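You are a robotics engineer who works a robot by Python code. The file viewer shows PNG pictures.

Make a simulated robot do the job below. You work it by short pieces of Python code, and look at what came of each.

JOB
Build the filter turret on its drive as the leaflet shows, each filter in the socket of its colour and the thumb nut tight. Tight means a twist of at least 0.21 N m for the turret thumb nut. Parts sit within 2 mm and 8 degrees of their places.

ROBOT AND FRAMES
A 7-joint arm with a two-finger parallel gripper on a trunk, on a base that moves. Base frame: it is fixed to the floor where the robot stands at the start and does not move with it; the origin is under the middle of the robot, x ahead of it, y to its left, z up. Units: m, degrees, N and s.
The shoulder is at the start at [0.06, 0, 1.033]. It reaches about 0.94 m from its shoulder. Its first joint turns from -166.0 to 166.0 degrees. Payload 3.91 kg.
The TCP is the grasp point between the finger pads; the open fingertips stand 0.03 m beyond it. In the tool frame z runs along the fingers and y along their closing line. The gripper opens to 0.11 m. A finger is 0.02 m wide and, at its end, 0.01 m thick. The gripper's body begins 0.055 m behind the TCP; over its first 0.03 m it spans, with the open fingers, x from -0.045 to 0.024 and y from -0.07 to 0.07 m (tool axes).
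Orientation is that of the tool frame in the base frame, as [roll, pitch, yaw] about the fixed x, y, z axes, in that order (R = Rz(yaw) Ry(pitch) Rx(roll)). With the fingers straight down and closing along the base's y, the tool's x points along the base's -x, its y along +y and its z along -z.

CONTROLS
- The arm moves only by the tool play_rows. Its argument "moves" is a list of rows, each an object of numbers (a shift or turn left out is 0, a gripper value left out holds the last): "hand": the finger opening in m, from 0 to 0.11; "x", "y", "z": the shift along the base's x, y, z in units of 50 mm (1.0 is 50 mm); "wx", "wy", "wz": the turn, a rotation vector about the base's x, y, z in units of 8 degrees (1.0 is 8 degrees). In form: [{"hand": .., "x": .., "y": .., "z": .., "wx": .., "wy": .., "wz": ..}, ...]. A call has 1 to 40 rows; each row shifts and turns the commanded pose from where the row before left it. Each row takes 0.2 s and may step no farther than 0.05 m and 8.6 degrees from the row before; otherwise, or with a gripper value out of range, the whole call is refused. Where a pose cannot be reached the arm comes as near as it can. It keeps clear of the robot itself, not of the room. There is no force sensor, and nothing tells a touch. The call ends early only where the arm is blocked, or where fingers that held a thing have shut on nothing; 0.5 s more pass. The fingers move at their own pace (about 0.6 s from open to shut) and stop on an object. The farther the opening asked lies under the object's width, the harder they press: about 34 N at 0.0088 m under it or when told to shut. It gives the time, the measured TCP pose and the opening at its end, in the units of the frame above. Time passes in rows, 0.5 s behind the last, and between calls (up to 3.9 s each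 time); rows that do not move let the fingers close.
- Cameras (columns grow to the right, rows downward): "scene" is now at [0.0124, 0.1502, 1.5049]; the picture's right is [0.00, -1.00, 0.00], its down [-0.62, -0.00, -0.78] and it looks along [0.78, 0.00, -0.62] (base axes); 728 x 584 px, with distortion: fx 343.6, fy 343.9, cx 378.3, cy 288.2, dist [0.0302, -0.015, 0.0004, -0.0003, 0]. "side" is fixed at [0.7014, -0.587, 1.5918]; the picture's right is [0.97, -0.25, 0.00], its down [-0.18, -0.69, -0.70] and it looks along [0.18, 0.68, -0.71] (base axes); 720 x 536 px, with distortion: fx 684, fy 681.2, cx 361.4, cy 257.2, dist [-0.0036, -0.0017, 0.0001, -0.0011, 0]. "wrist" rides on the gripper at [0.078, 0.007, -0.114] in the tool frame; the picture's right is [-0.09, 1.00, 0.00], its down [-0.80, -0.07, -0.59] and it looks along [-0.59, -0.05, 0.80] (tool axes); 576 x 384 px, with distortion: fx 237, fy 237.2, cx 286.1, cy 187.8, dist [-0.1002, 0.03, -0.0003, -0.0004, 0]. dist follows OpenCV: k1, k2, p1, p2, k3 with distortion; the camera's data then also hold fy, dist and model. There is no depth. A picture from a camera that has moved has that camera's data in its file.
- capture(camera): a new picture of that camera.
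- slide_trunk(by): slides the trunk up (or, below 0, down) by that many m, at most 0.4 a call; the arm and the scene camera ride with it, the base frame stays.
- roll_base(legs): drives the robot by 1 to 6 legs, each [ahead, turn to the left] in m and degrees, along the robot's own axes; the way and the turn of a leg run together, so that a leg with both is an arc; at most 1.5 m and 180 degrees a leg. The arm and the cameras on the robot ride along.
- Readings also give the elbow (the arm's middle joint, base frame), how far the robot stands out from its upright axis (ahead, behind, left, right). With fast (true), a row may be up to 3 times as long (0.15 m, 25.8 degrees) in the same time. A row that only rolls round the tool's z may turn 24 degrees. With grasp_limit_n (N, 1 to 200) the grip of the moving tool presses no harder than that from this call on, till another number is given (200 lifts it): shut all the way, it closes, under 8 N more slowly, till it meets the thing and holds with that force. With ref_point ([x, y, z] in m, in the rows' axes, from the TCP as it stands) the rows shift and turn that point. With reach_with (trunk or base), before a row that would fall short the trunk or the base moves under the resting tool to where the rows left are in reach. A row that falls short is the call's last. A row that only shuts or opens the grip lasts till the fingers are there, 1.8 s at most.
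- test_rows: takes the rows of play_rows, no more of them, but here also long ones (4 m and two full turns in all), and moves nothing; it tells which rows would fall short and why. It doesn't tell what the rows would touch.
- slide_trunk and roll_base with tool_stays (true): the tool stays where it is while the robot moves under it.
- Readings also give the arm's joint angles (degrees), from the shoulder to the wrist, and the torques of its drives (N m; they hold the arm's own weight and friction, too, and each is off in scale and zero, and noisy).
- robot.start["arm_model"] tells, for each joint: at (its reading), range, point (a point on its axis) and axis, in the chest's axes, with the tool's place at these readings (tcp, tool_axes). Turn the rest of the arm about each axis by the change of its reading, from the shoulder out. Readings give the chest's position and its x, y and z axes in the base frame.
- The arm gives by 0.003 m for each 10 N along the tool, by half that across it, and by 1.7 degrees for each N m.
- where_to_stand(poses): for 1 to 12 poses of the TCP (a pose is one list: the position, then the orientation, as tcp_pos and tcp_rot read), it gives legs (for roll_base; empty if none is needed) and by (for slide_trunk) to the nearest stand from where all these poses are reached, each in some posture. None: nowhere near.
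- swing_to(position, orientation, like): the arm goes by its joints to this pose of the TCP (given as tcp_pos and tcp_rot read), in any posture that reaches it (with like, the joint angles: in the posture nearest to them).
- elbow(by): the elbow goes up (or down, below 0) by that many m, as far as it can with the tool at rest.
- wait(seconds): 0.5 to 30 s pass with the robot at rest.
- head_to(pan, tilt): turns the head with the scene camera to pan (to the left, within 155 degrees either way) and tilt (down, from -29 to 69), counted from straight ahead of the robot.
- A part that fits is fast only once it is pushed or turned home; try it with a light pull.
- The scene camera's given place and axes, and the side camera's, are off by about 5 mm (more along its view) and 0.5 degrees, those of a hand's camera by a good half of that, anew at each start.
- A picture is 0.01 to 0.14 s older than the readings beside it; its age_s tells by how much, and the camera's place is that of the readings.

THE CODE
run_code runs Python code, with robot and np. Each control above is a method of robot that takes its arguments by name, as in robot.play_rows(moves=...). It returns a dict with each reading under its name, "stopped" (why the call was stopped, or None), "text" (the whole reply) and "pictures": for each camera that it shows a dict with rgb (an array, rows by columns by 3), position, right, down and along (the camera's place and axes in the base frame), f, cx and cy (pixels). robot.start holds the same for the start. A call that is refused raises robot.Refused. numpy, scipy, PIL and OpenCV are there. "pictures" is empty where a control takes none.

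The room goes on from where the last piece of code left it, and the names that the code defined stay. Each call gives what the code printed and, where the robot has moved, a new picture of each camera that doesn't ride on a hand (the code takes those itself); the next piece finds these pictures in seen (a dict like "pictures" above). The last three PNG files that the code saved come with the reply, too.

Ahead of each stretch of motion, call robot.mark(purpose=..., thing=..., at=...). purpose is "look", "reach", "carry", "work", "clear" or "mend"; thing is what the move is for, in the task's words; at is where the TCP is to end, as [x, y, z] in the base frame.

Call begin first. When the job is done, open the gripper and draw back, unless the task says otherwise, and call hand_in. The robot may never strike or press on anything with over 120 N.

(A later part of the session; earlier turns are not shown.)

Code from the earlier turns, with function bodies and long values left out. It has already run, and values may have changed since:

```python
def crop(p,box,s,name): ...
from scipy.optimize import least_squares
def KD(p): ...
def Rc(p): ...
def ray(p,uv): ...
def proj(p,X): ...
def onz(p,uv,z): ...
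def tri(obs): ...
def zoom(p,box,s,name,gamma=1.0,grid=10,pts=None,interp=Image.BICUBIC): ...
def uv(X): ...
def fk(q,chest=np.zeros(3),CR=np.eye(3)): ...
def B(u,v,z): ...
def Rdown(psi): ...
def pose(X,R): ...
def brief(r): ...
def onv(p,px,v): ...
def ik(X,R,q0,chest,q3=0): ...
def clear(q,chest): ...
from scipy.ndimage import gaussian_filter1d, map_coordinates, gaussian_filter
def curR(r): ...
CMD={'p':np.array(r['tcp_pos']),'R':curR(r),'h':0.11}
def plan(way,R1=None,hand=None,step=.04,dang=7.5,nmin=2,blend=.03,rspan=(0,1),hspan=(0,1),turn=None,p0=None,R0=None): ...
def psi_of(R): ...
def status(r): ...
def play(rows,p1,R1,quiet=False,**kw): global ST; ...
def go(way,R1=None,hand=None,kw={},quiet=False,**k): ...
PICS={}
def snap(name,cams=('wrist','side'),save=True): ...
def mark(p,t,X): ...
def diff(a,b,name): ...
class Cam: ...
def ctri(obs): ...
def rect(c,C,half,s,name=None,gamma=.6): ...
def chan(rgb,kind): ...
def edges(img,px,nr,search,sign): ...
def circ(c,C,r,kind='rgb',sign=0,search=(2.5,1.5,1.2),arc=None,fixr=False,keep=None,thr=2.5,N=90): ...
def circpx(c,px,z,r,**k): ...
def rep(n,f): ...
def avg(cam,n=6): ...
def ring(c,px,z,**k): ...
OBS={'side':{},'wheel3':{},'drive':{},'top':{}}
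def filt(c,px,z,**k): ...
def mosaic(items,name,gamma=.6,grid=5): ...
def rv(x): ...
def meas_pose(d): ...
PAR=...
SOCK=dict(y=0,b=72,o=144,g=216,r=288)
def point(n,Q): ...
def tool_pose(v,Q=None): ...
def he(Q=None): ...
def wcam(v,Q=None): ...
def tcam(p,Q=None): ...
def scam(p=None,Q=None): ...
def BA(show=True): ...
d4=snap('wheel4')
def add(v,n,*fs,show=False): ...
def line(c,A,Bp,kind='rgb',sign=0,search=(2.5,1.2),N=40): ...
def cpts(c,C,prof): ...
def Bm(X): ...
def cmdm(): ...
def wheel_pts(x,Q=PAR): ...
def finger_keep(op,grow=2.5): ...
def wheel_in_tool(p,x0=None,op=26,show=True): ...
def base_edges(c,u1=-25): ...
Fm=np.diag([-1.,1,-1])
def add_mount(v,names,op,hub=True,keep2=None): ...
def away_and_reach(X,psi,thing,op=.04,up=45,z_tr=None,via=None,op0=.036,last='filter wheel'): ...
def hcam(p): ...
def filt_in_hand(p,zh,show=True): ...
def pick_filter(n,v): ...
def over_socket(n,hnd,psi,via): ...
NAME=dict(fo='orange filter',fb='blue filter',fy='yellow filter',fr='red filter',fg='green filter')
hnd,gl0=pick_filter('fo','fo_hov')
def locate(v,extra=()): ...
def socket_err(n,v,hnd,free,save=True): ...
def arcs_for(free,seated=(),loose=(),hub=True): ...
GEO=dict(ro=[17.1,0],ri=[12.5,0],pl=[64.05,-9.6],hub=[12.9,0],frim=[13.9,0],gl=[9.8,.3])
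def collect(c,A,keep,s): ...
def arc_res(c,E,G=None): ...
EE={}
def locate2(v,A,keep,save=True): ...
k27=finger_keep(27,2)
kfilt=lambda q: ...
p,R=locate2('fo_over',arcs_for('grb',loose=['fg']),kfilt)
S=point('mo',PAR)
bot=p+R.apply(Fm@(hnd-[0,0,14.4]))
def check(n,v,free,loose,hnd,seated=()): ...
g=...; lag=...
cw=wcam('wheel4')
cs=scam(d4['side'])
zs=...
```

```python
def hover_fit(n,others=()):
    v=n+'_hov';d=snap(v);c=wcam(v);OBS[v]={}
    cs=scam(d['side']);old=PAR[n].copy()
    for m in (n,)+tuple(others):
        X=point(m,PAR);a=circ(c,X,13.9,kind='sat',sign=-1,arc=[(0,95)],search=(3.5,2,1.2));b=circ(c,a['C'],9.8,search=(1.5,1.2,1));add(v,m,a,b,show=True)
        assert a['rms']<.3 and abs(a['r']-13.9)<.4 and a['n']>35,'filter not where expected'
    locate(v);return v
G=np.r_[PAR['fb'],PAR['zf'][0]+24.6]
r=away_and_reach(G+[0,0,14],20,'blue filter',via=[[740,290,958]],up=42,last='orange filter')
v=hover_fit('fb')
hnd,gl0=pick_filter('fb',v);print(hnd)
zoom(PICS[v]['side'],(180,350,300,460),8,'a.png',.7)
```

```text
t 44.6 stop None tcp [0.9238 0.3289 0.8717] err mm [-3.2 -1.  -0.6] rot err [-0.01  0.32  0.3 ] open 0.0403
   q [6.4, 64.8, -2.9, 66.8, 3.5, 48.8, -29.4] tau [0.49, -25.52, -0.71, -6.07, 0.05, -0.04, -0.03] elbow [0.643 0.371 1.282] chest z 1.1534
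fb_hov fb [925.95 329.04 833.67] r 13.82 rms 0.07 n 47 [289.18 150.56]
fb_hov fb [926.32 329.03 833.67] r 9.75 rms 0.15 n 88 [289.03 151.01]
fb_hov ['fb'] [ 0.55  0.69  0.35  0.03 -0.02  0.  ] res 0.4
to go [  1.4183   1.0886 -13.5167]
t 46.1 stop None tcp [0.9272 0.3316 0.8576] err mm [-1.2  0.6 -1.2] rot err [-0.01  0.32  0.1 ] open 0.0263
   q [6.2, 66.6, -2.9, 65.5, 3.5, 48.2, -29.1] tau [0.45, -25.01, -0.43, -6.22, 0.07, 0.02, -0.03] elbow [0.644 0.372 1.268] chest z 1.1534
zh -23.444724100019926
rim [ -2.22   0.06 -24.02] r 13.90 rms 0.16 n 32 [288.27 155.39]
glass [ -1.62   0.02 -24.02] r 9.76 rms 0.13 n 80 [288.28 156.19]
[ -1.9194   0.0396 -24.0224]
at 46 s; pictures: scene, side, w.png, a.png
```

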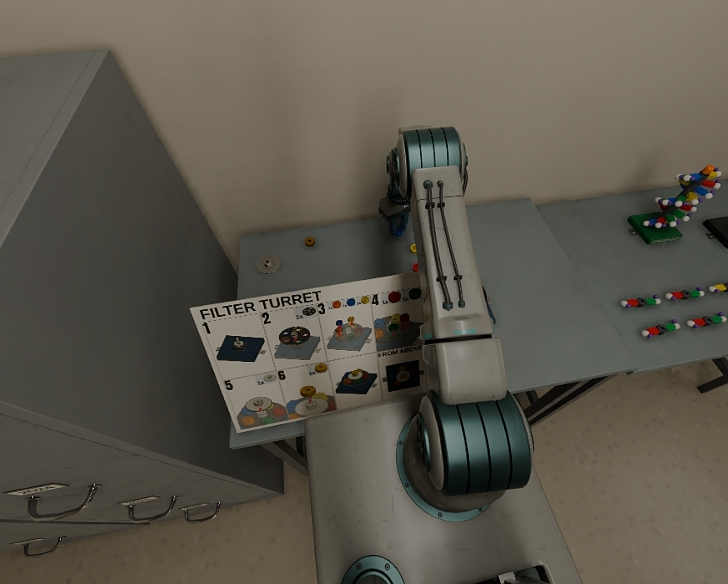

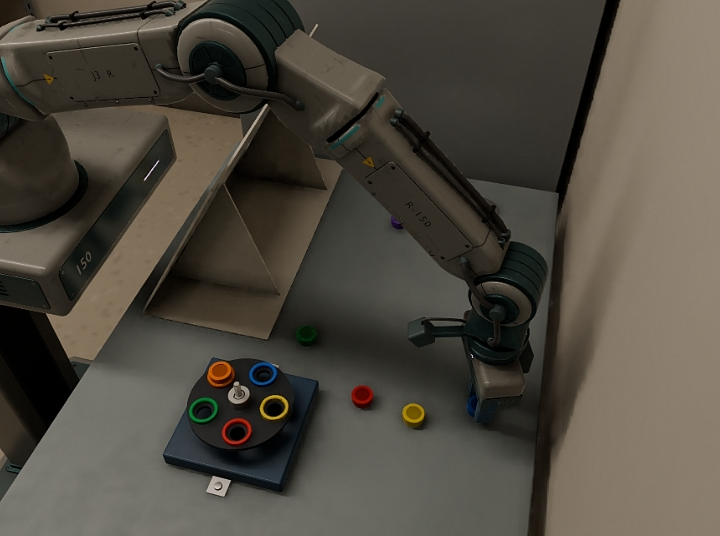

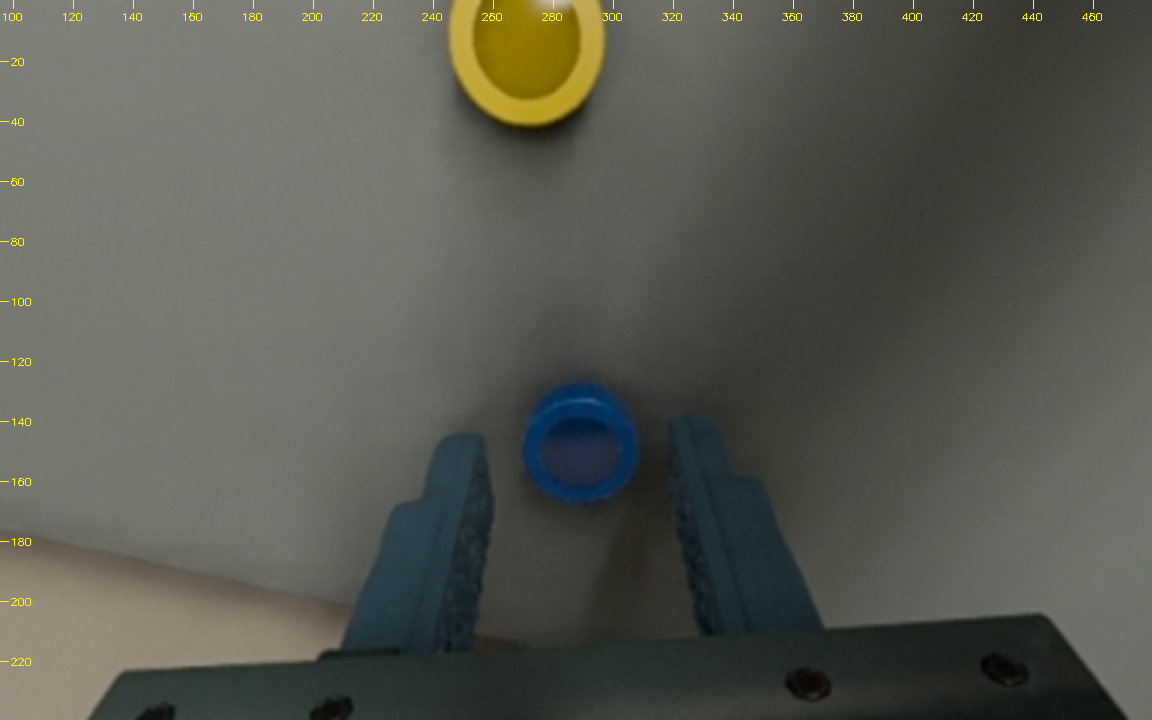

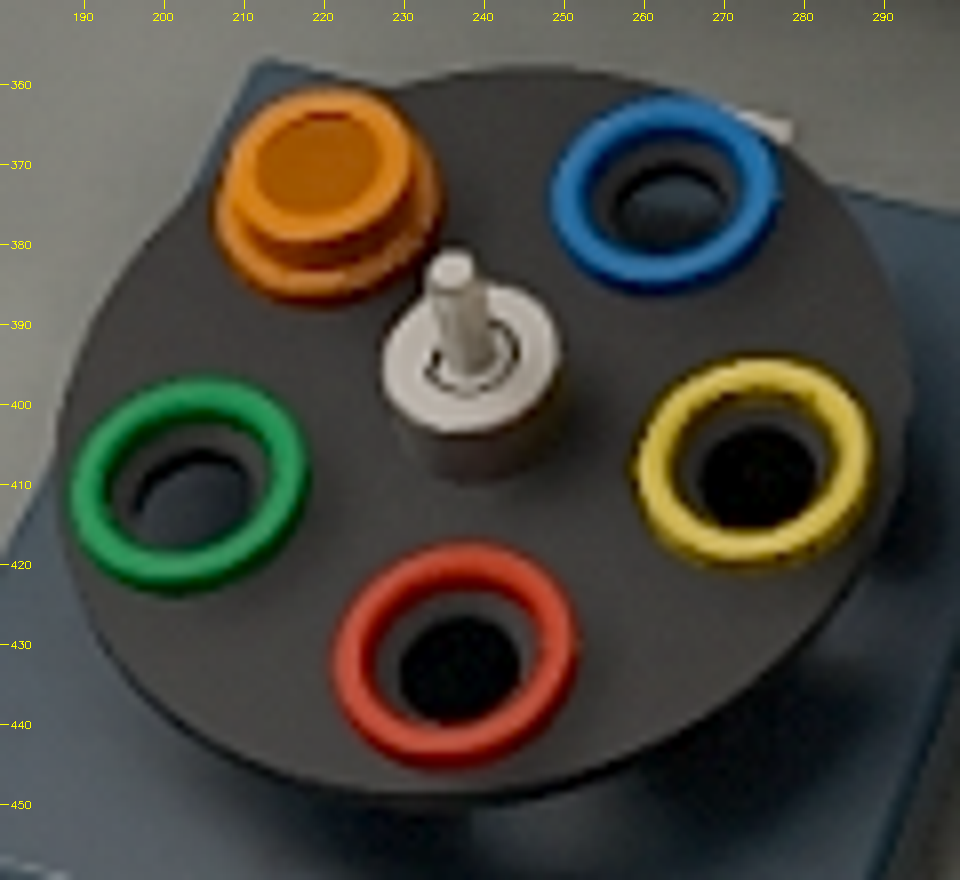

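```python
def update_mount(ps,free,seated):
    cs=scam(ps);ob={}
    for n in free:
        X=point('m'+n,PAR);a=circ(cs,X,17.4,kind='sat',sign=-1);b=circ(cs,X,12.6,kind='sat',sign=1)
        if max(a['rms'],b['rms'])<.45 and min(a['n'],b['n'])>70: ob[n]=(a['C']+b['C'])[:2]/2
    M=PAR['mount']
    def f(x): return np.r_[np.concatenate([x[:2]+44*np.array([np.cos(np.radians(x[2]+SOCK[n])),np.sin(np.radians(x[2]+SOCK[n]))])-o for n,o in ob.items()])/.12,(x[:2]-PAR['shaft'])/.2]
    if ob: s=least_squares(f,M[:3]);M[:3]=s.x
    print('mount',M.round(2),list(ob))
    for n in seated:
        X=point('m'+n,PAR)+[0,0,8.5];a=circ(cs,X,14.1,search=(1.5,1.1,1));b=circ(cs,X,9.85,search=(1.5,1,1));C=(a['C']+b['C'])/2
        print(' seated',n,(C-X).round(2),round(a['r'],2),round(b['r'],2));PAR['seat_'+n]=X
update_mount(PICS['fb_grip']['side'],'ybgr','o')
hnd[2]=-23.8;a,b=filt_in_hand(PICS['fb_grip']['wrist'],hnd[2]);hnd[:2]=(a['C']+b['C'])[:2]/2;gl0=b['C']
d=over_socket('fb',hnd,20,[[780,300,958]])
e,lag,g=check('fb','fb_over','ygr',['fg'],hnd,'o')
```

```text
mount [644.9  237.05  -1.31 879.53] ['y', 'b', 'g', 'r']
 seated o [-0.67  0.86  0.  ] 13.92 9.79
rim [ -2.37   0.07 -23.8 ] r 13.90 rms 0.16 n 32 [288.27 155.35]
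glass [ -1.74   0.03 -23.8 ] r 9.75 rms 0.13 n 80 [288.28 156.19]
t 48.8 stop None tcp [0.6599 0.2807 0.9233] err mm [-1.5  1.5 -0.6] rot err [-0.01  0.32  0.1 ] open 0.0263
   q [18.6, 34.3, -1.4, 126.4, 2.3, 19.6, -41.3] tau [0.91, -15.67, -0.09, -3.44, 0.06, 0.04, -0.07] elbow [0.519 0.334 1.446] chest z 1.1534
fb_over [-0.98 -0.16  1.2   0.1   0.04  0.07] [('ro', 24, 0.12, 0.2), ('ri', 18, -0.04, 0.11), ('ro', 34, -0.06, 0.06), ('ri', 25, 0.08, 0.08), ('ro', 34, -0.07, 0.13), ('ri', 25, 0.0, 0.03), ('pl', 90, 0.01, 0.23), ('hub', 58, 0.06, 0.15), ('frim', 31, -0.24, 0.24), ('gl', 43, -0.19, 0.26), ('gl', 47, -0.09, 0.1)]
top-socket [-2.35 -0.05 20.34] tcp-cmd [-2.22 -0.07 -0.27] glass in hand [ -1.78  -0.   -23.8 ] 9.73
at 49 s; pictures: scene, side, w.png
```

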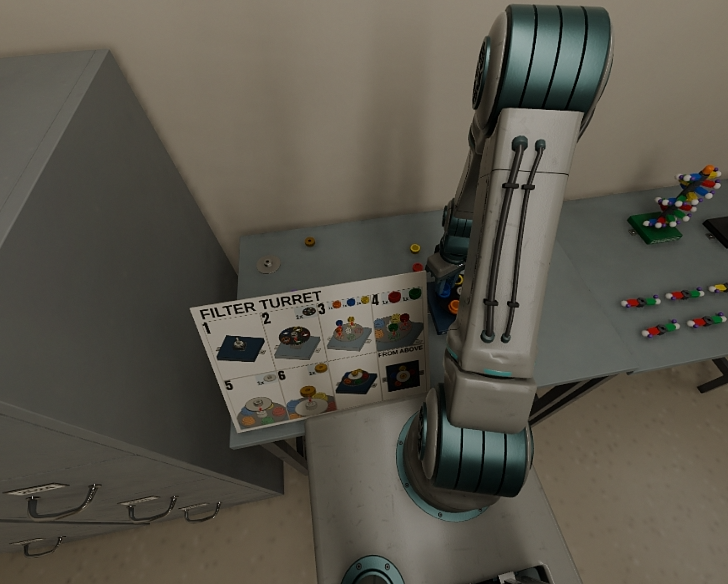

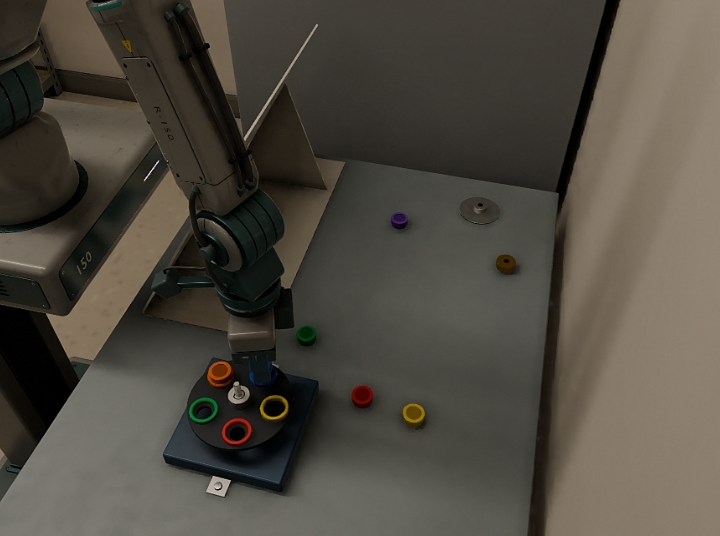

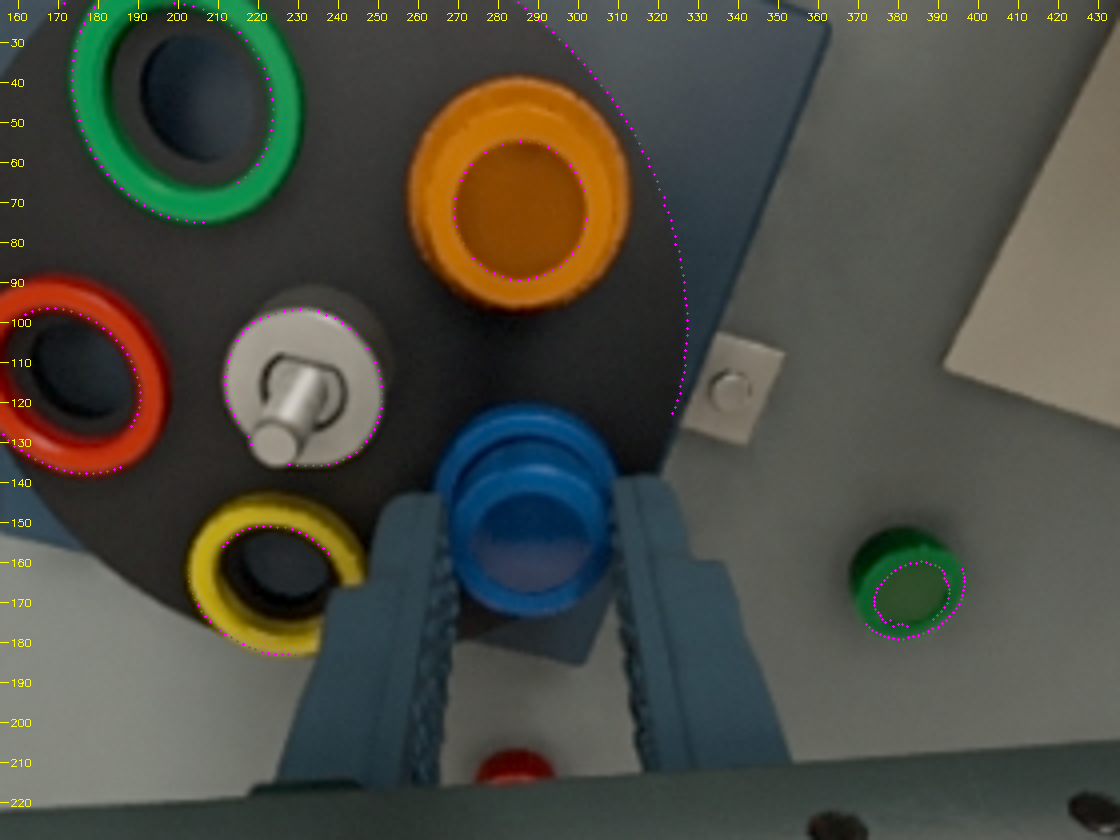

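```python
def top_height(v,n):
    c=wcam(v);cs=scam(PICS[v]['side']);X=point('m'+n,PAR)+[0,0,9]
    a=circ(c,X,9.8,search=(1.5,1.2,1));b=circ(cs,X,9.8,search=(1.5,1.2,1));Y,e=ctri([(c,a['px']),(cs,b['px'])]);print(n,'glass - ring',(Y-point('m'+n,PAR)).round(2),e,a['r'],b['r'])
top_height('fb_over','o')
c=wcam('fb_over');cs=scam(PICS['fb_over']['side']);X=point('mhub',PAR)
a=circ(c,X,12.9,kind='lum',sign=-1);b=circ(cs,X,12.9,kind='lum',sign=-1);print(ctri([(c,a['px']),(cs,b['px'])]),X)
for n in 'gr':
    X=point('m'+n,PAR);a=ring(c,c.proj(X)[0],X[2]);b=ring(cs,cs.proj(X)[0],X[2]);print(ctri([(c,(a[0]['px']+a[1]['px'])/2),(cs,(b[0]['px']+b[1]['px'])/2)]),X)
c=wcam('fo_hov');cs=scam(d4['side'])
for n in ('fo','fb'):
    X=point(n,PAR);a=circ(c,X,9.8,search=(1.5,1.2,1));b=circ(cs,X,9.8,search=(1.5,1.2,1));print(n,ctri([(c,a['px']),(cs,b['px'])]))
cs=scam(PICS['fb_over']['side']);S=point('mo',PAR)
mosaic([(cs.p,(202,356,240,392),16),(cs.p,(202,356,240,392),16,cpts(cs,S,[(14,889),(14,881),(17.2,879.5)])),(PICS['fo_seat']['side'],(202,356,240,392),16)],'a.png',.7)
```

```text
o glass - ring [-0.24  0.08  9.82] [ 0.1  0.1 -0.   0. ] 9.70980804817398 9.781817895203686
(array([644.9806, 236.9215, 889.0542]), array([ 0.,  0., -0.,  0.])) [644.9003 237.0486 889.0408]
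(array([608.6991, 212.01  , 879.4894]), array([-0., -0.,  0., -0.])) [608.7347 212.0132 879.5259]
(array([657.4995, 194.9095, 879.4802]), array([ 0.,  0., -0.,  0.])) [657.5345 194.9168 879.5259]
fo (array([934.9654, 256.6049, 834.0126]), array([-0., -0.,  0., -0.]))
fb (array([927.0037, 329.8754, 833.886 ]), array([-0., -0.,  0., -0.]))
at 49 s; pictures: a.png
```

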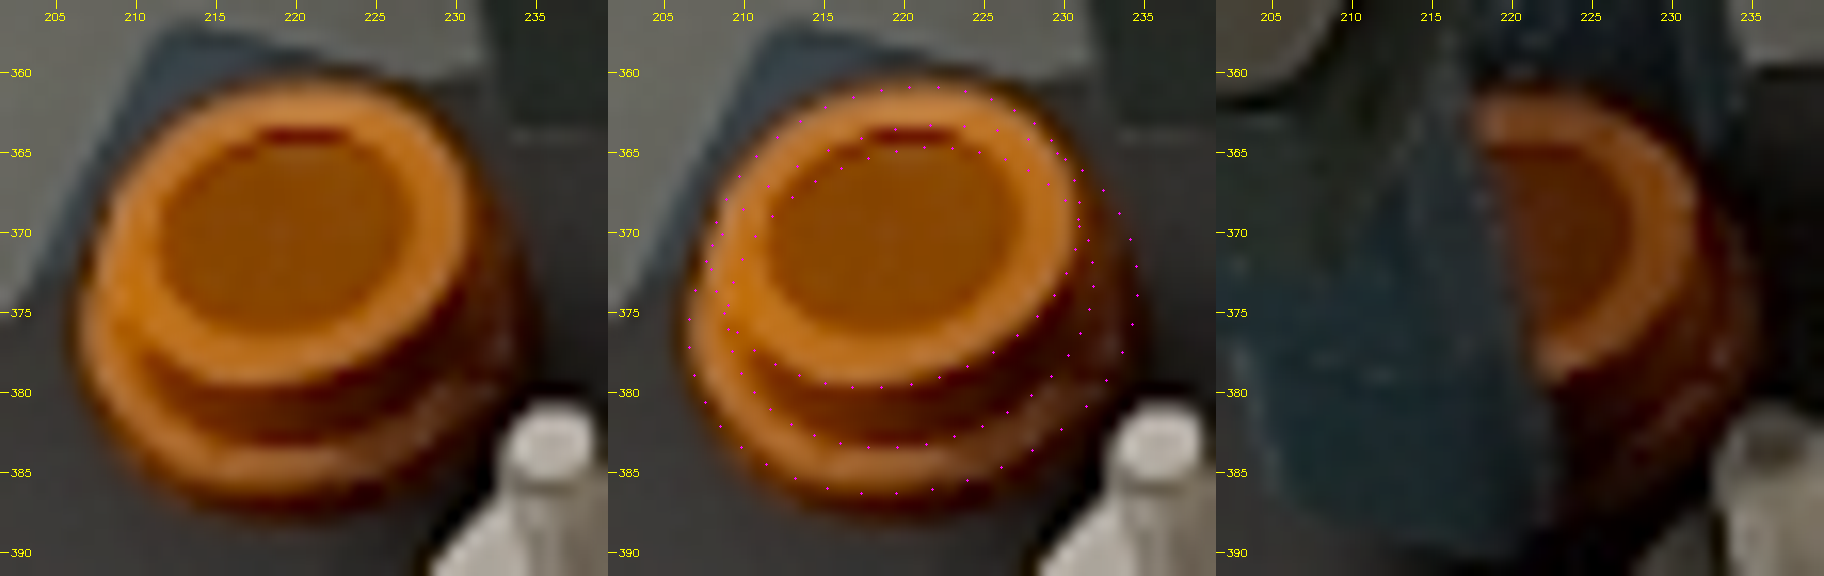

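```python
def insert(n,e,lag,free,loose,seated):
    corr=-(e[:2]-.42*(lag[:2]-[0,-.5]));assert np.abs(corr).max()<4.5
    dz=-(e[2]-lag[2]-9.6+1.0)
    r=go([CMD['p']+Bm([*corr,-2.5]),CMD['p']+Bm([*corr,dz])],step=.005,blend=0)
    return check(n,n+'_seat',free,loose,hnd,seated)
PAR['seat_o']=point('mo',PAR)+[0,0,9.55]
e,lag,g=insert('fb',e,lag,'ygr',['fg'],'o')
```

```text
t 50.0 stop None tcp [0.6626 0.2797 0.9126] err mm [-0.2  0.2  0.7] rot err [-0.27  0.44  0.1 ] open 0.0263
   q [17.9, 36.2, -1.7, 125.5, 2.2, 18.8, -40.7] tau [-1.33, -15.09, 1.7, -3.42, 0.3, -0.41, -0.01] elbow [0.528 0.335 1.439] chest z 1.1534
fb_seat [-0.06  0.08  0.61  0.16 -0.05  0.04] [('ro', 15, 0.02, 0.49), ('ri', 18, 0.05, 0.46), ('ro', 34, -0.18, 0.19), ('ri', 12, 0.46, 0.46), ('ro', 21, 0.24, 0.72), ('ri', 18, -0.19, 0.45), ('pl', 64, -0.04, 0.08), ('hub', 57, 0.03, 0.14), ('frim', 31, -0.36, 0.36), ('gl', 44, -0.01, 0.17), ('gl', 14, -0.04, 0.33)]
top-socket [ 1.01 -0.51  9.51] tcp-cmd [-0.25 -0.72  0.9 ] glass in hand [ -1.74  -0.02 -23.8 ] 9.69
at 50 s; pictures: scene, side, w.png
```

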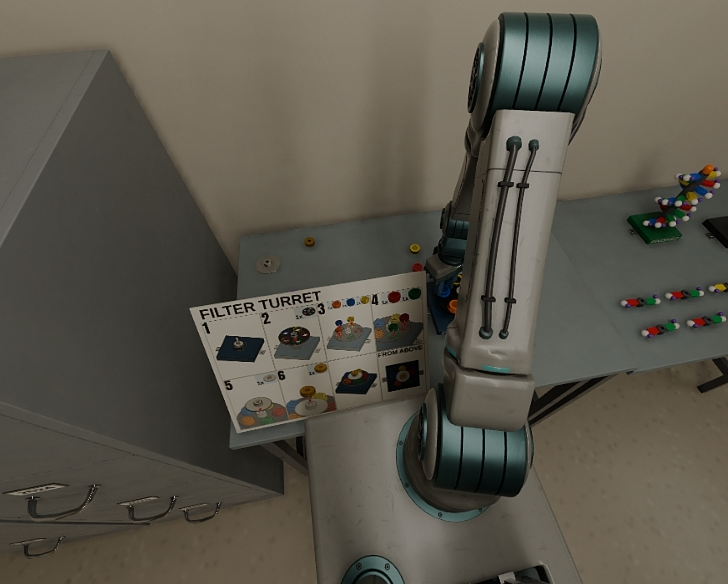

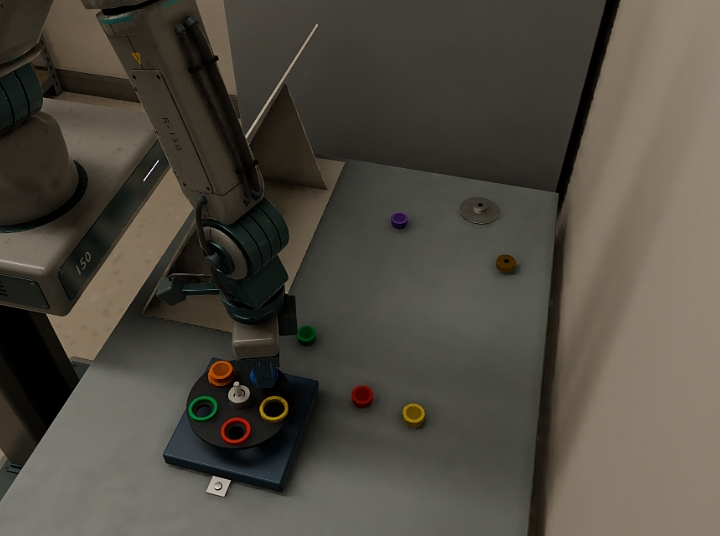

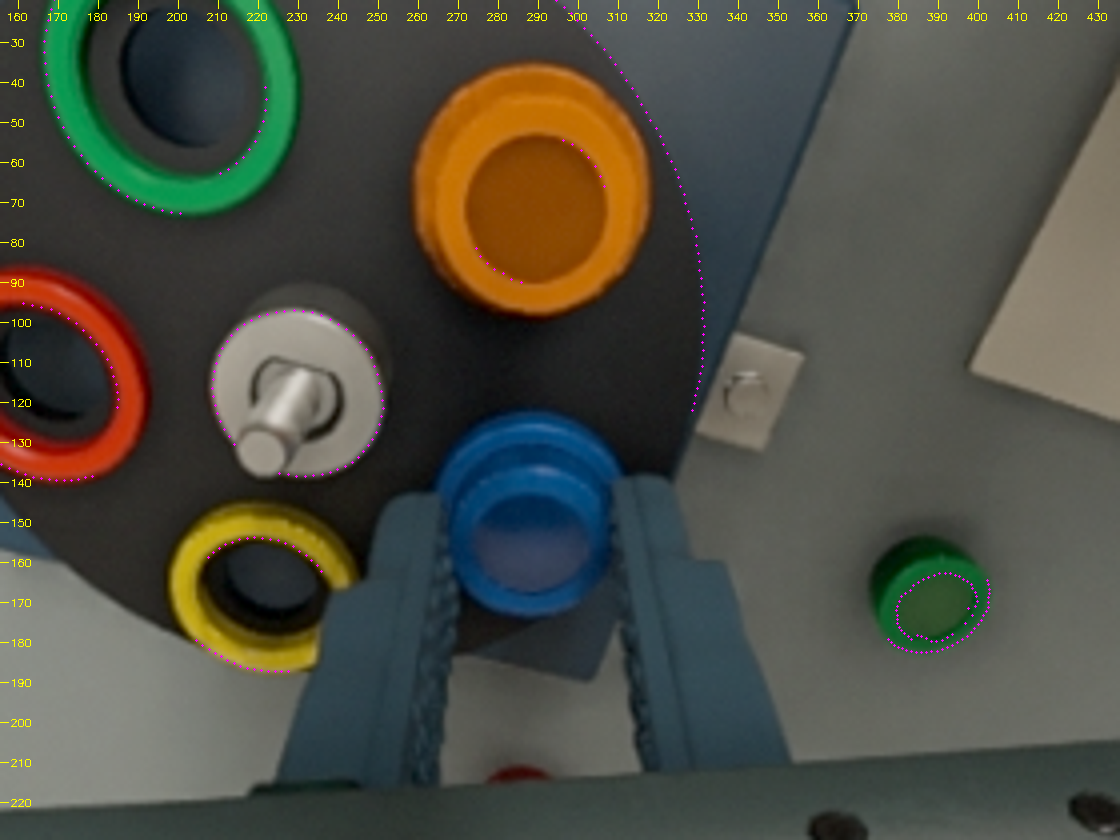

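```python
OFF=np.array([-.25,-.5,0])
def pick_filter(n,v):
    p,R=tool_pose(v);G=np.r_[PAR[n],PAR['zf'][0]+24.0];print('to go',G-p);assert np.abs((G-p)[:2]).max()<4.5
    rows,p1,R1=plan([Bm(G)],step=.012)
    r=play(rows+[{},{'hand':.016}],p1,R1)
    d=snap(n+'_grip',save=False);p,R=tool_pose(n+'_grip');zh=.5*(PAR['zf'][0]-p[2]-24.0);print('zh',PAR['zf'][0]-p[2])
    a,b=filt_in_hand(d['wrist'],zh);assert .025<r['opening']<.030
    return np.r_[(a['C']+b['C'])[:2]/2,zh],b['C']
G=np.r_[PAR['fy'],PAR['zf'][0]+24]
r=away_and_reach(G+[0,0,14],15,'yellow filter',via=[[750,290,950]],up=30,last='blue filter')
v=hover_fit('fy')
hnd,gl0=pick_filter('fy',v);print(hnd)
def update_mount(ps,free,seated):
    cs=scam(ps);M=PAR['mount']
    for it in range(2):
        ob={}
        for n in free:
            X=point('m'+n,PAR);a=circ(cs,X,17.4,kind='sat',sign=-1);b=circ(cs,X,12.6,kind='sat',sign=1)
            if max(a['rms'],b['rms'])<.45 and min(a['n'],b['n'])>70: ob[n]=(a['C']+b['C'])[:2]/2
        def f(x): return np.r_[np.concatenate([x[:2]+44*np.array([np.cos(np.radians(x[2]+SOCK[n])),np.sin(np.radians(x[2]+SOCK[n]))])-o for n,o in ob.items()])/.12,(x[:2]-PAR['shaft'])/.15]
        if ob: s=least_squares(f,M[:3]);M[:3]=s.x
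    print('mount',M.round(2),list(ob))
    for n in seated:
        X=point('m'+n,PAR)+[0,0,9.55];a=circ(cs,X,14,search=(1.5,1.1,1));b=circ(cs,X+[0,0,.3],9.8,search=(1.5,1,1));C=(a['C']+b['C'])/2
        print(' seated',n,(C-X)[:2].round(2),round(a['r'],2),round(b['r'],2));PAR['seat_'+n]=X
update_mount(PICS['fy_grip']['side'],'ygr','ob')
```

```text
t 53.1 stop None tcp [0.8485 0.3001 0.8734] err mm [-0.4  2.2  1.7] rot err [0.1  0.03 0.1 ] open 0.0405
   q [8.9, 55.9, -4.2, 87.4, 6.0, 36.9, -30.3] tau [0.54, -23.46, -0.39, -4.96, 0.06, -0.04, -0.1] elbow [0.618 0.36  1.333] chest z 1.1533
fy_hov fy [848.74 298.34 833.67] r 13.84 rms 0.08 n 47 [286.31 147.13]
fy_hov fy [848.91 298.32 833.67] r 9.73 rms 0.09 n 90 [286.25 147.34]
fy_hov ['fy'] [ 0.09 -0.43  0.01 -0.02 -0.    0.  ] res 0.2
to go [ -0.4121  -1.5313 -14.9463]
t 54.5 stop None tcp [0.8496 0.2983 0.8588] err mm [0.7 0.4 1.1] rot err [ 0.03 -0.1   0.1 ] open 0.0262
   q [9.2, 57.4, -4.0, 87.1, 6.0, 35.6, -30.5] tau [0.25, -23.24, -0.49, -5.24, 0.07, 0.03, -0.03] elbow [0.62  0.358 1.322] chest z 1.1532
zh -24.78437181618665
rim [ -0.55   0.03 -24.39] r 13.90 rms 0.07 n 31 [288.42 157.32]
glass [ -0.23  -0.05 -24.39] r 9.69 rms 0.07 n 89 [288.34 157.74]
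[ -0.391   -0.0108 -24.3922]
mount [644.83 236.93  -2.98 879.53] ['y', 'g', 'r']
 seated o [-0.27 -0.25] 13.88 9.73
 seated b [-0.05 -0.31] 13.83 9.74
at 55 s; pictures: scene, side, w.png
```

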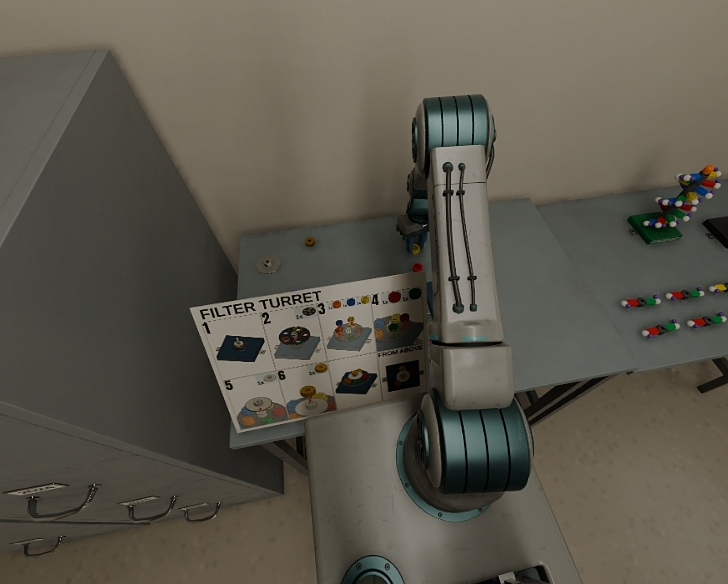

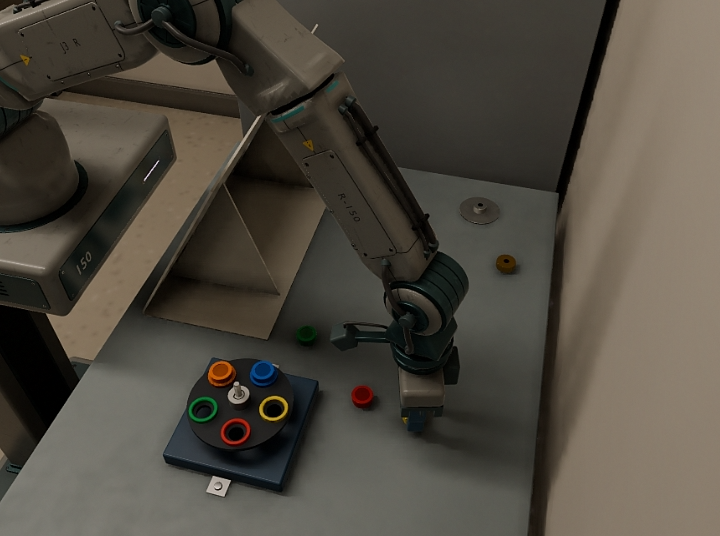

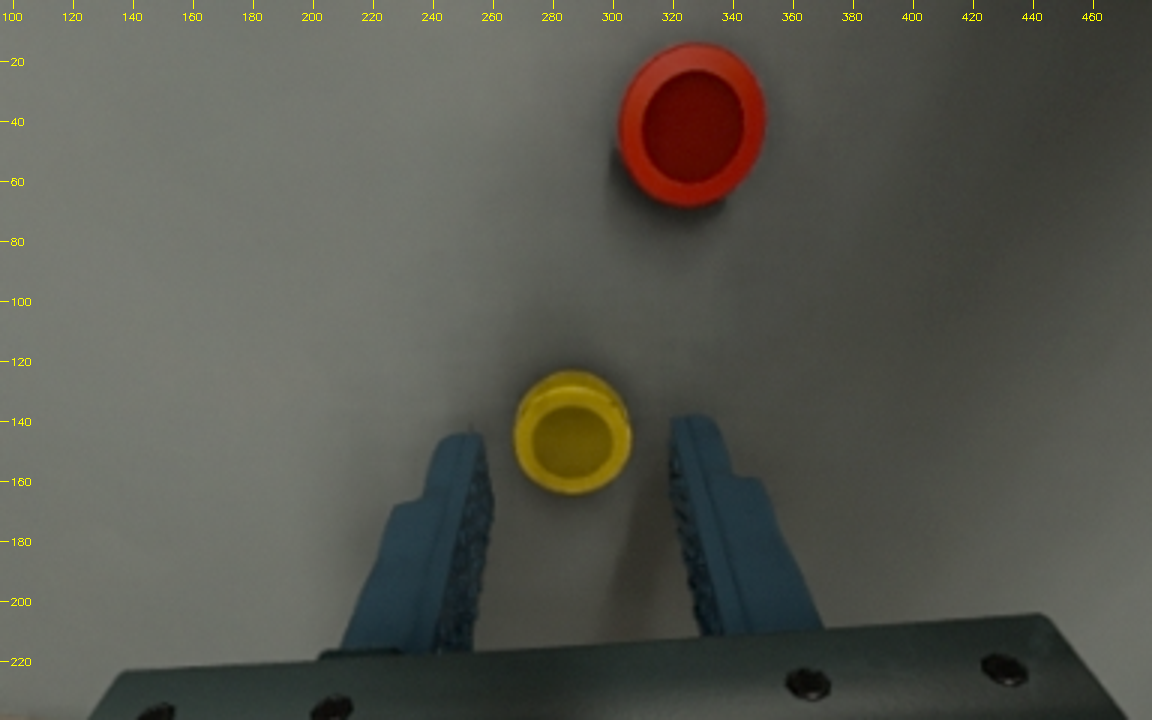

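```python
def over_socket(n,hnd,psi,via,lift=60,**k):
    S=point('m'+n[1],PAR);T=S+[0,0,15+6]-rv([0,0,psi]).apply(hnd)-OFF;c0=cmdm()
    mark('carry',NAME[n],Bm(T-[0,0,12]))
    r=go([Bm(c0+[0,0,lift])]+[Bm(x) for x in via]+[Bm([T[0],T[1],via[-1][2]]),Bm(T)],Rdown(psi),blend=.04,step=.034,**k)
over_socket('fy',hnd,5,[[760,262,952]])
e,lag,g=check('fy','fy_over','gr',['fg'],hnd,'ob')
```

```text
t 56.9 stop None tcp [0.6882 0.2364 0.9239] err mm [-1.2  1.2 -1. ] rot err [ 0.22 -0.18  0.2 ] open 0.0262
   q [20.0, 37.4, -4.9, 118.6, 7.8, 24.2, -35.4] tau [-0.08, -17.99, -0.54, -4.01, 0.0, 0.06, -0.01] elbow [0.531 0.318 1.435] chest z 1.1533
fy_over [-0.27  0.09  0.94 -0.11  0.08  0.01] [('ro', 21, -0.12, 0.12), ('ri', 18, 0.09, 0.1), ('ro', 34, 0.04, 0.11), ('ri', 25, 0.03, 0.04), ('pl', 10, 0.72, 0.72), ('hub', 62, 0.11, 0.14), ('frim', 31, -0.23, 0.23), ('gl', 47, -0.05, 0.3), ('gl', 41, -0.17, 0.17), ('gl', 47, -0.01, 0.11)]
top-socket [-1.18  1.59 20.07] tcp-cmd [-1.46  1.03 -0.93] glass in hand [ -0.25  -0.04 -24.39] 9.68
at 57 s; pictures: scene, side, w.png
```

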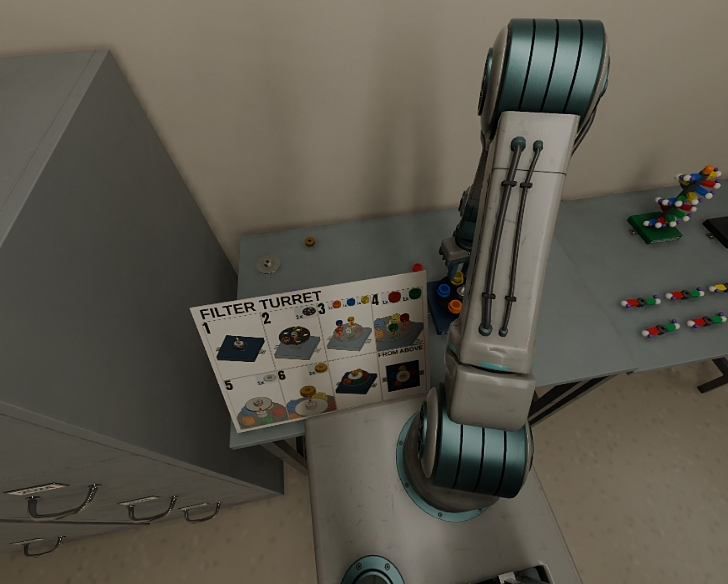

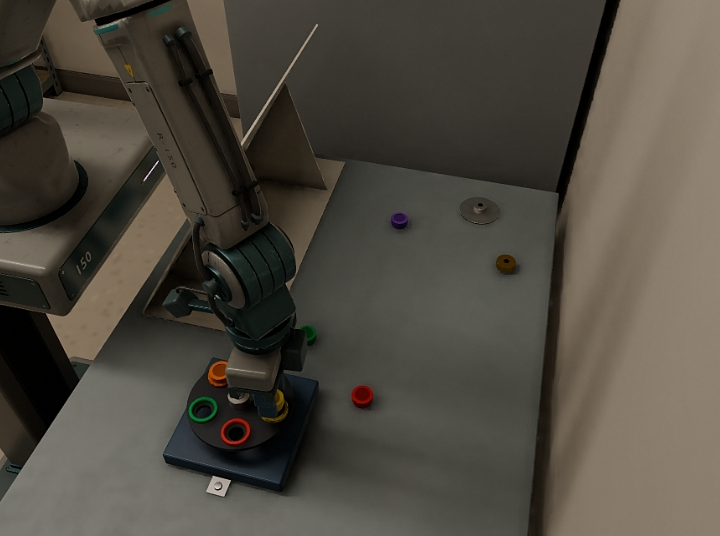

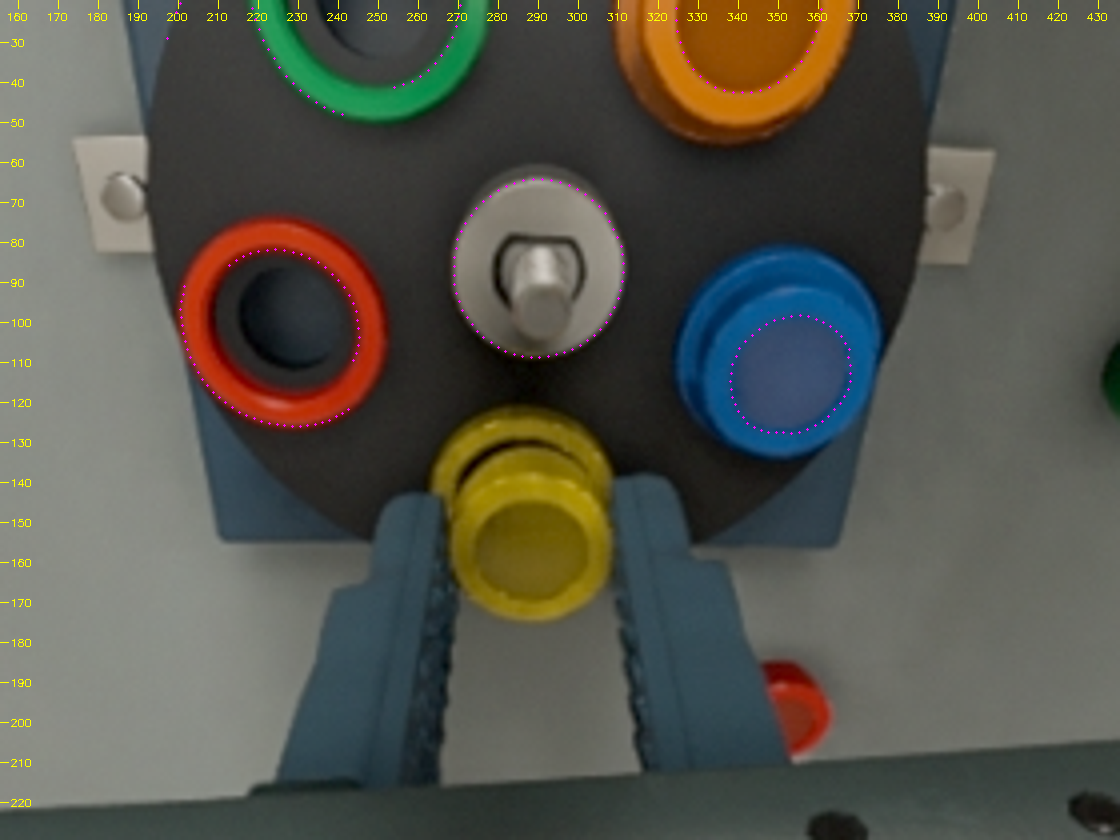

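```python
def insert(n,e,lag,free,loose,seated,gain=.35):
    c0=cmdm();S=point('m'+n[1],PAR);a=np.radians(-.45+SOCK[n[1]]);Nn=PAR['shaft']+44*np.array([np.cos(a),np.sin(a)])
    assert np.abs(e[:2]).max()<4.5
    st=-(e-lag+OFF)[:2];corr=st-gain*(lag-OFF)[:2];dz=-(e[2]-lag[2]-9.6+1.0)
    r=go([Bm(c0+[*corr,-2.5]),Bm(c0+[*(corr+st)/2,-8.5]),Bm(c0+[*(st+Nn-S[:2]),dz])],step=.0045,blend=0)
    PAR['mount'][2]=-.6
    for m in seated: PAR['seat_'+m]=point('m'+m,PAR)+[0,0,9.55]
    return check(n,n+'_seat',free,loose,hnd,seated)
e,lag,g=insert('fy',e,lag,'gr',['fg'],'ob')
```

```text
t 58.1 stop None tcp [0.6888 0.2378 0.9129] err mm [-0.8  0.6  0.4] rot err [ 0.12 -0.19  0.3 ] open 0.0262
   q [20.0, 38.9, -4.6, 118.1, 7.9, 23.1, -35.3] tau [-0.16, -17.7, -0.28, -3.25, 0.09, -0.03, 0.02] elbow [0.537 0.32  1.427] chest z 1.1533
fy_seat [ 0.08 -0.27  1.07 -0.02 -0.06 -0.  ] [('ro', 20, -0.2, 0.2), ('ri', 17, 0.17, 0.17), ('ro', 34, 0.01, 0.06), ('ri', 25, 0.07, 0.08), ('hub', 62, 0.09, 0.15), ('frim', 31, -0.23, 0.23), ('gl', 47, 0.08, 0.16), ('gl', 33, -0.06, 0.07), ('gl', 47, -0.0, 0.13)]
top-socket [ 0.31 -0.04 10.  ] tcp-cmd [-0.16 -0.85  1.4 ] glass in hand [ -0.21  -0.08 -24.39] 9.7
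at 58 s; pictures: scene, side, w.png
```

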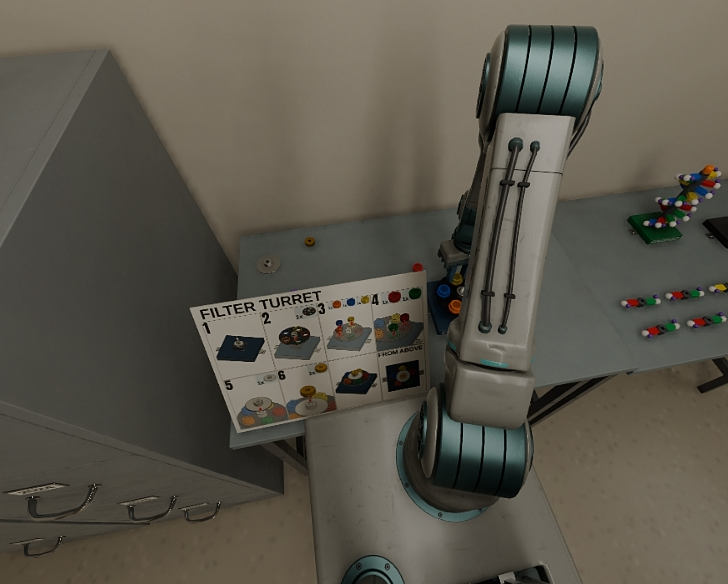

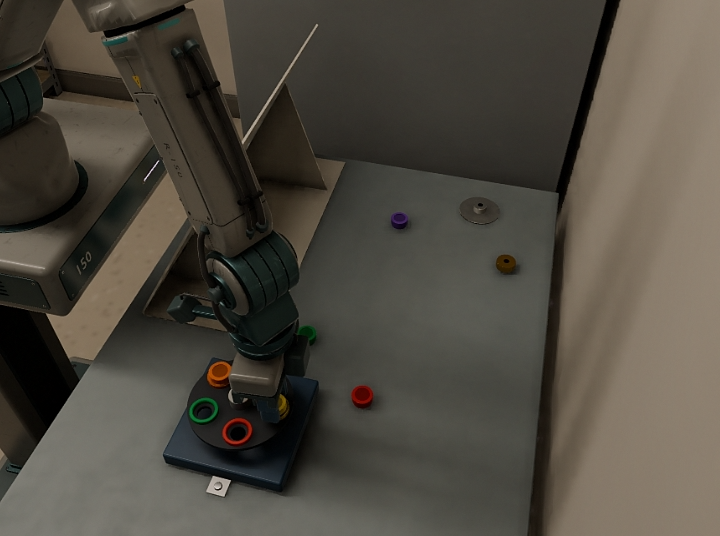

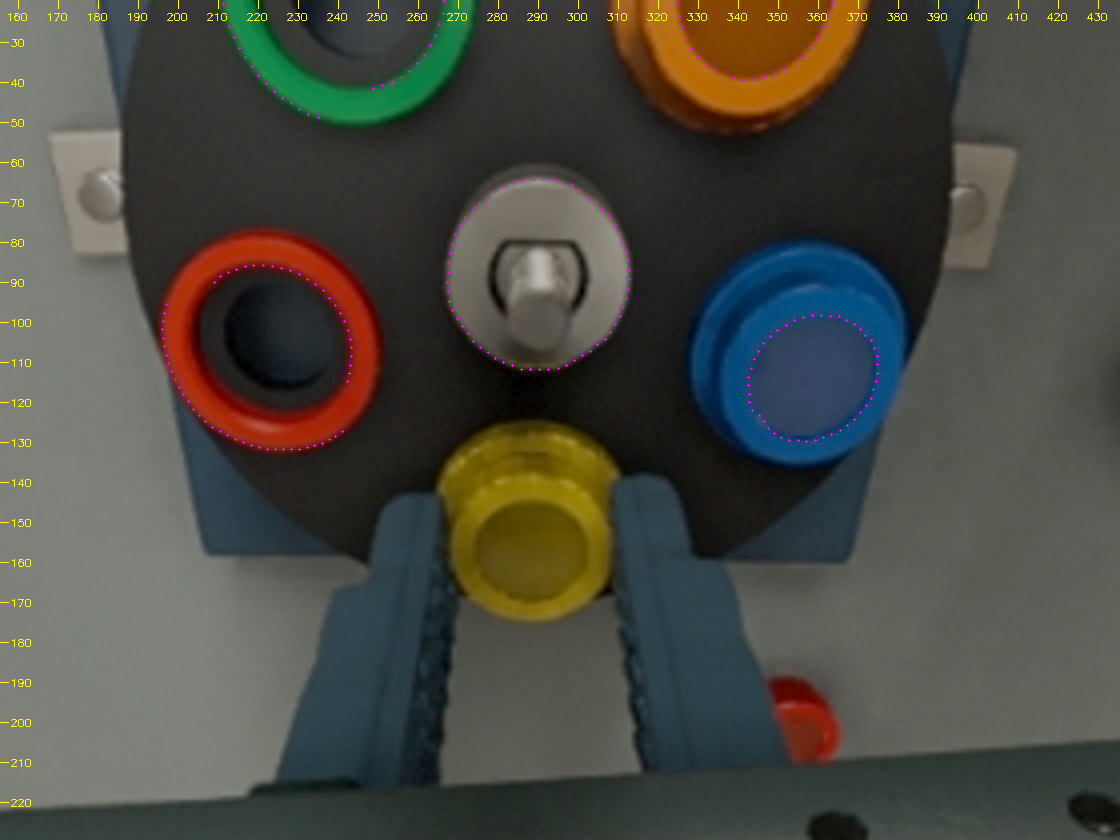

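```python
G=np.r_[PAR['fr'],PAR['zf'][0]+24]
r=away_and_reach(G+[0,0,14],55,'red filter',via=[[750,285,940]],up=25,last='yellow filter')
v=hover_fit('fr')
hnd,gl0=pick_filter('fr',v);print(hnd)
update_mount(PICS['fr_grip']['side'],'gr','oby')
```

```text
t 61.4 stop None tcp [0.7789 0.3089 0.8726] err mm [-0.4  0.4  0.9] rot err [-0.05  0.28  0.2 ] open 0.0405
   q [15.4, 49.3, 4.2, 103.8, -7.1, 27.3, -60.7] tau [0.72, -20.44, 0.81, -4.28, -0.02, 0.09, -0.02] elbow [0.589 0.336 1.37 ] chest z 1.1526
fr_hov fr [779.33 308.41 833.67] r 13.77 rms 0.08 n 47 [288.06 149.04]
fr_hov fr [779.   308.18 833.67] r 9.44 rms 0.17 n 90 [288.21 148.56]
fr_hov ['fr'] [ 0.08  0.2   0.1   0.01 -0.    0.  ] res 0.1
to go [  0.2284   0.2727 -14.6501]
t 62.7 stop None tcp [0.7781 0.3085 0.8597] err mm [-1.2 -0.1  2. ] rot err [-0.05  0.28  0.2 ] open 0.0261
   q [15.3, 51.1, 4.0, 103.3, -7.3, 26.1, -60.5] tau [0.17, -20.54, 0.53, -3.96, 0.05, -0.02, -0.02] elbow [0.594 0.332 1.36 ] chest z 1.1526
zh -25.362589278122414
rim [  0.44  -0.26 -24.68] r 13.90 rms 0.14 n 30 [288.11 158.43]
glass [  0.06  -0.06 -24.68] r 9.35 rms 0.14 n 83 [288.35 157.91]
[  0.2479  -0.1603 -24.6813]
mount [645.04 237.18  -0.66 879.53] ['g', 'r']
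 seated o [ 0.23 -0.04] 13.86 9.72
 seated b [ 0.17 -0.31] 13.9 9.8
 seated y [ 0.56 -0.03] 13.96 9.67
at 63 s; pictures: scene, side, w.png
```

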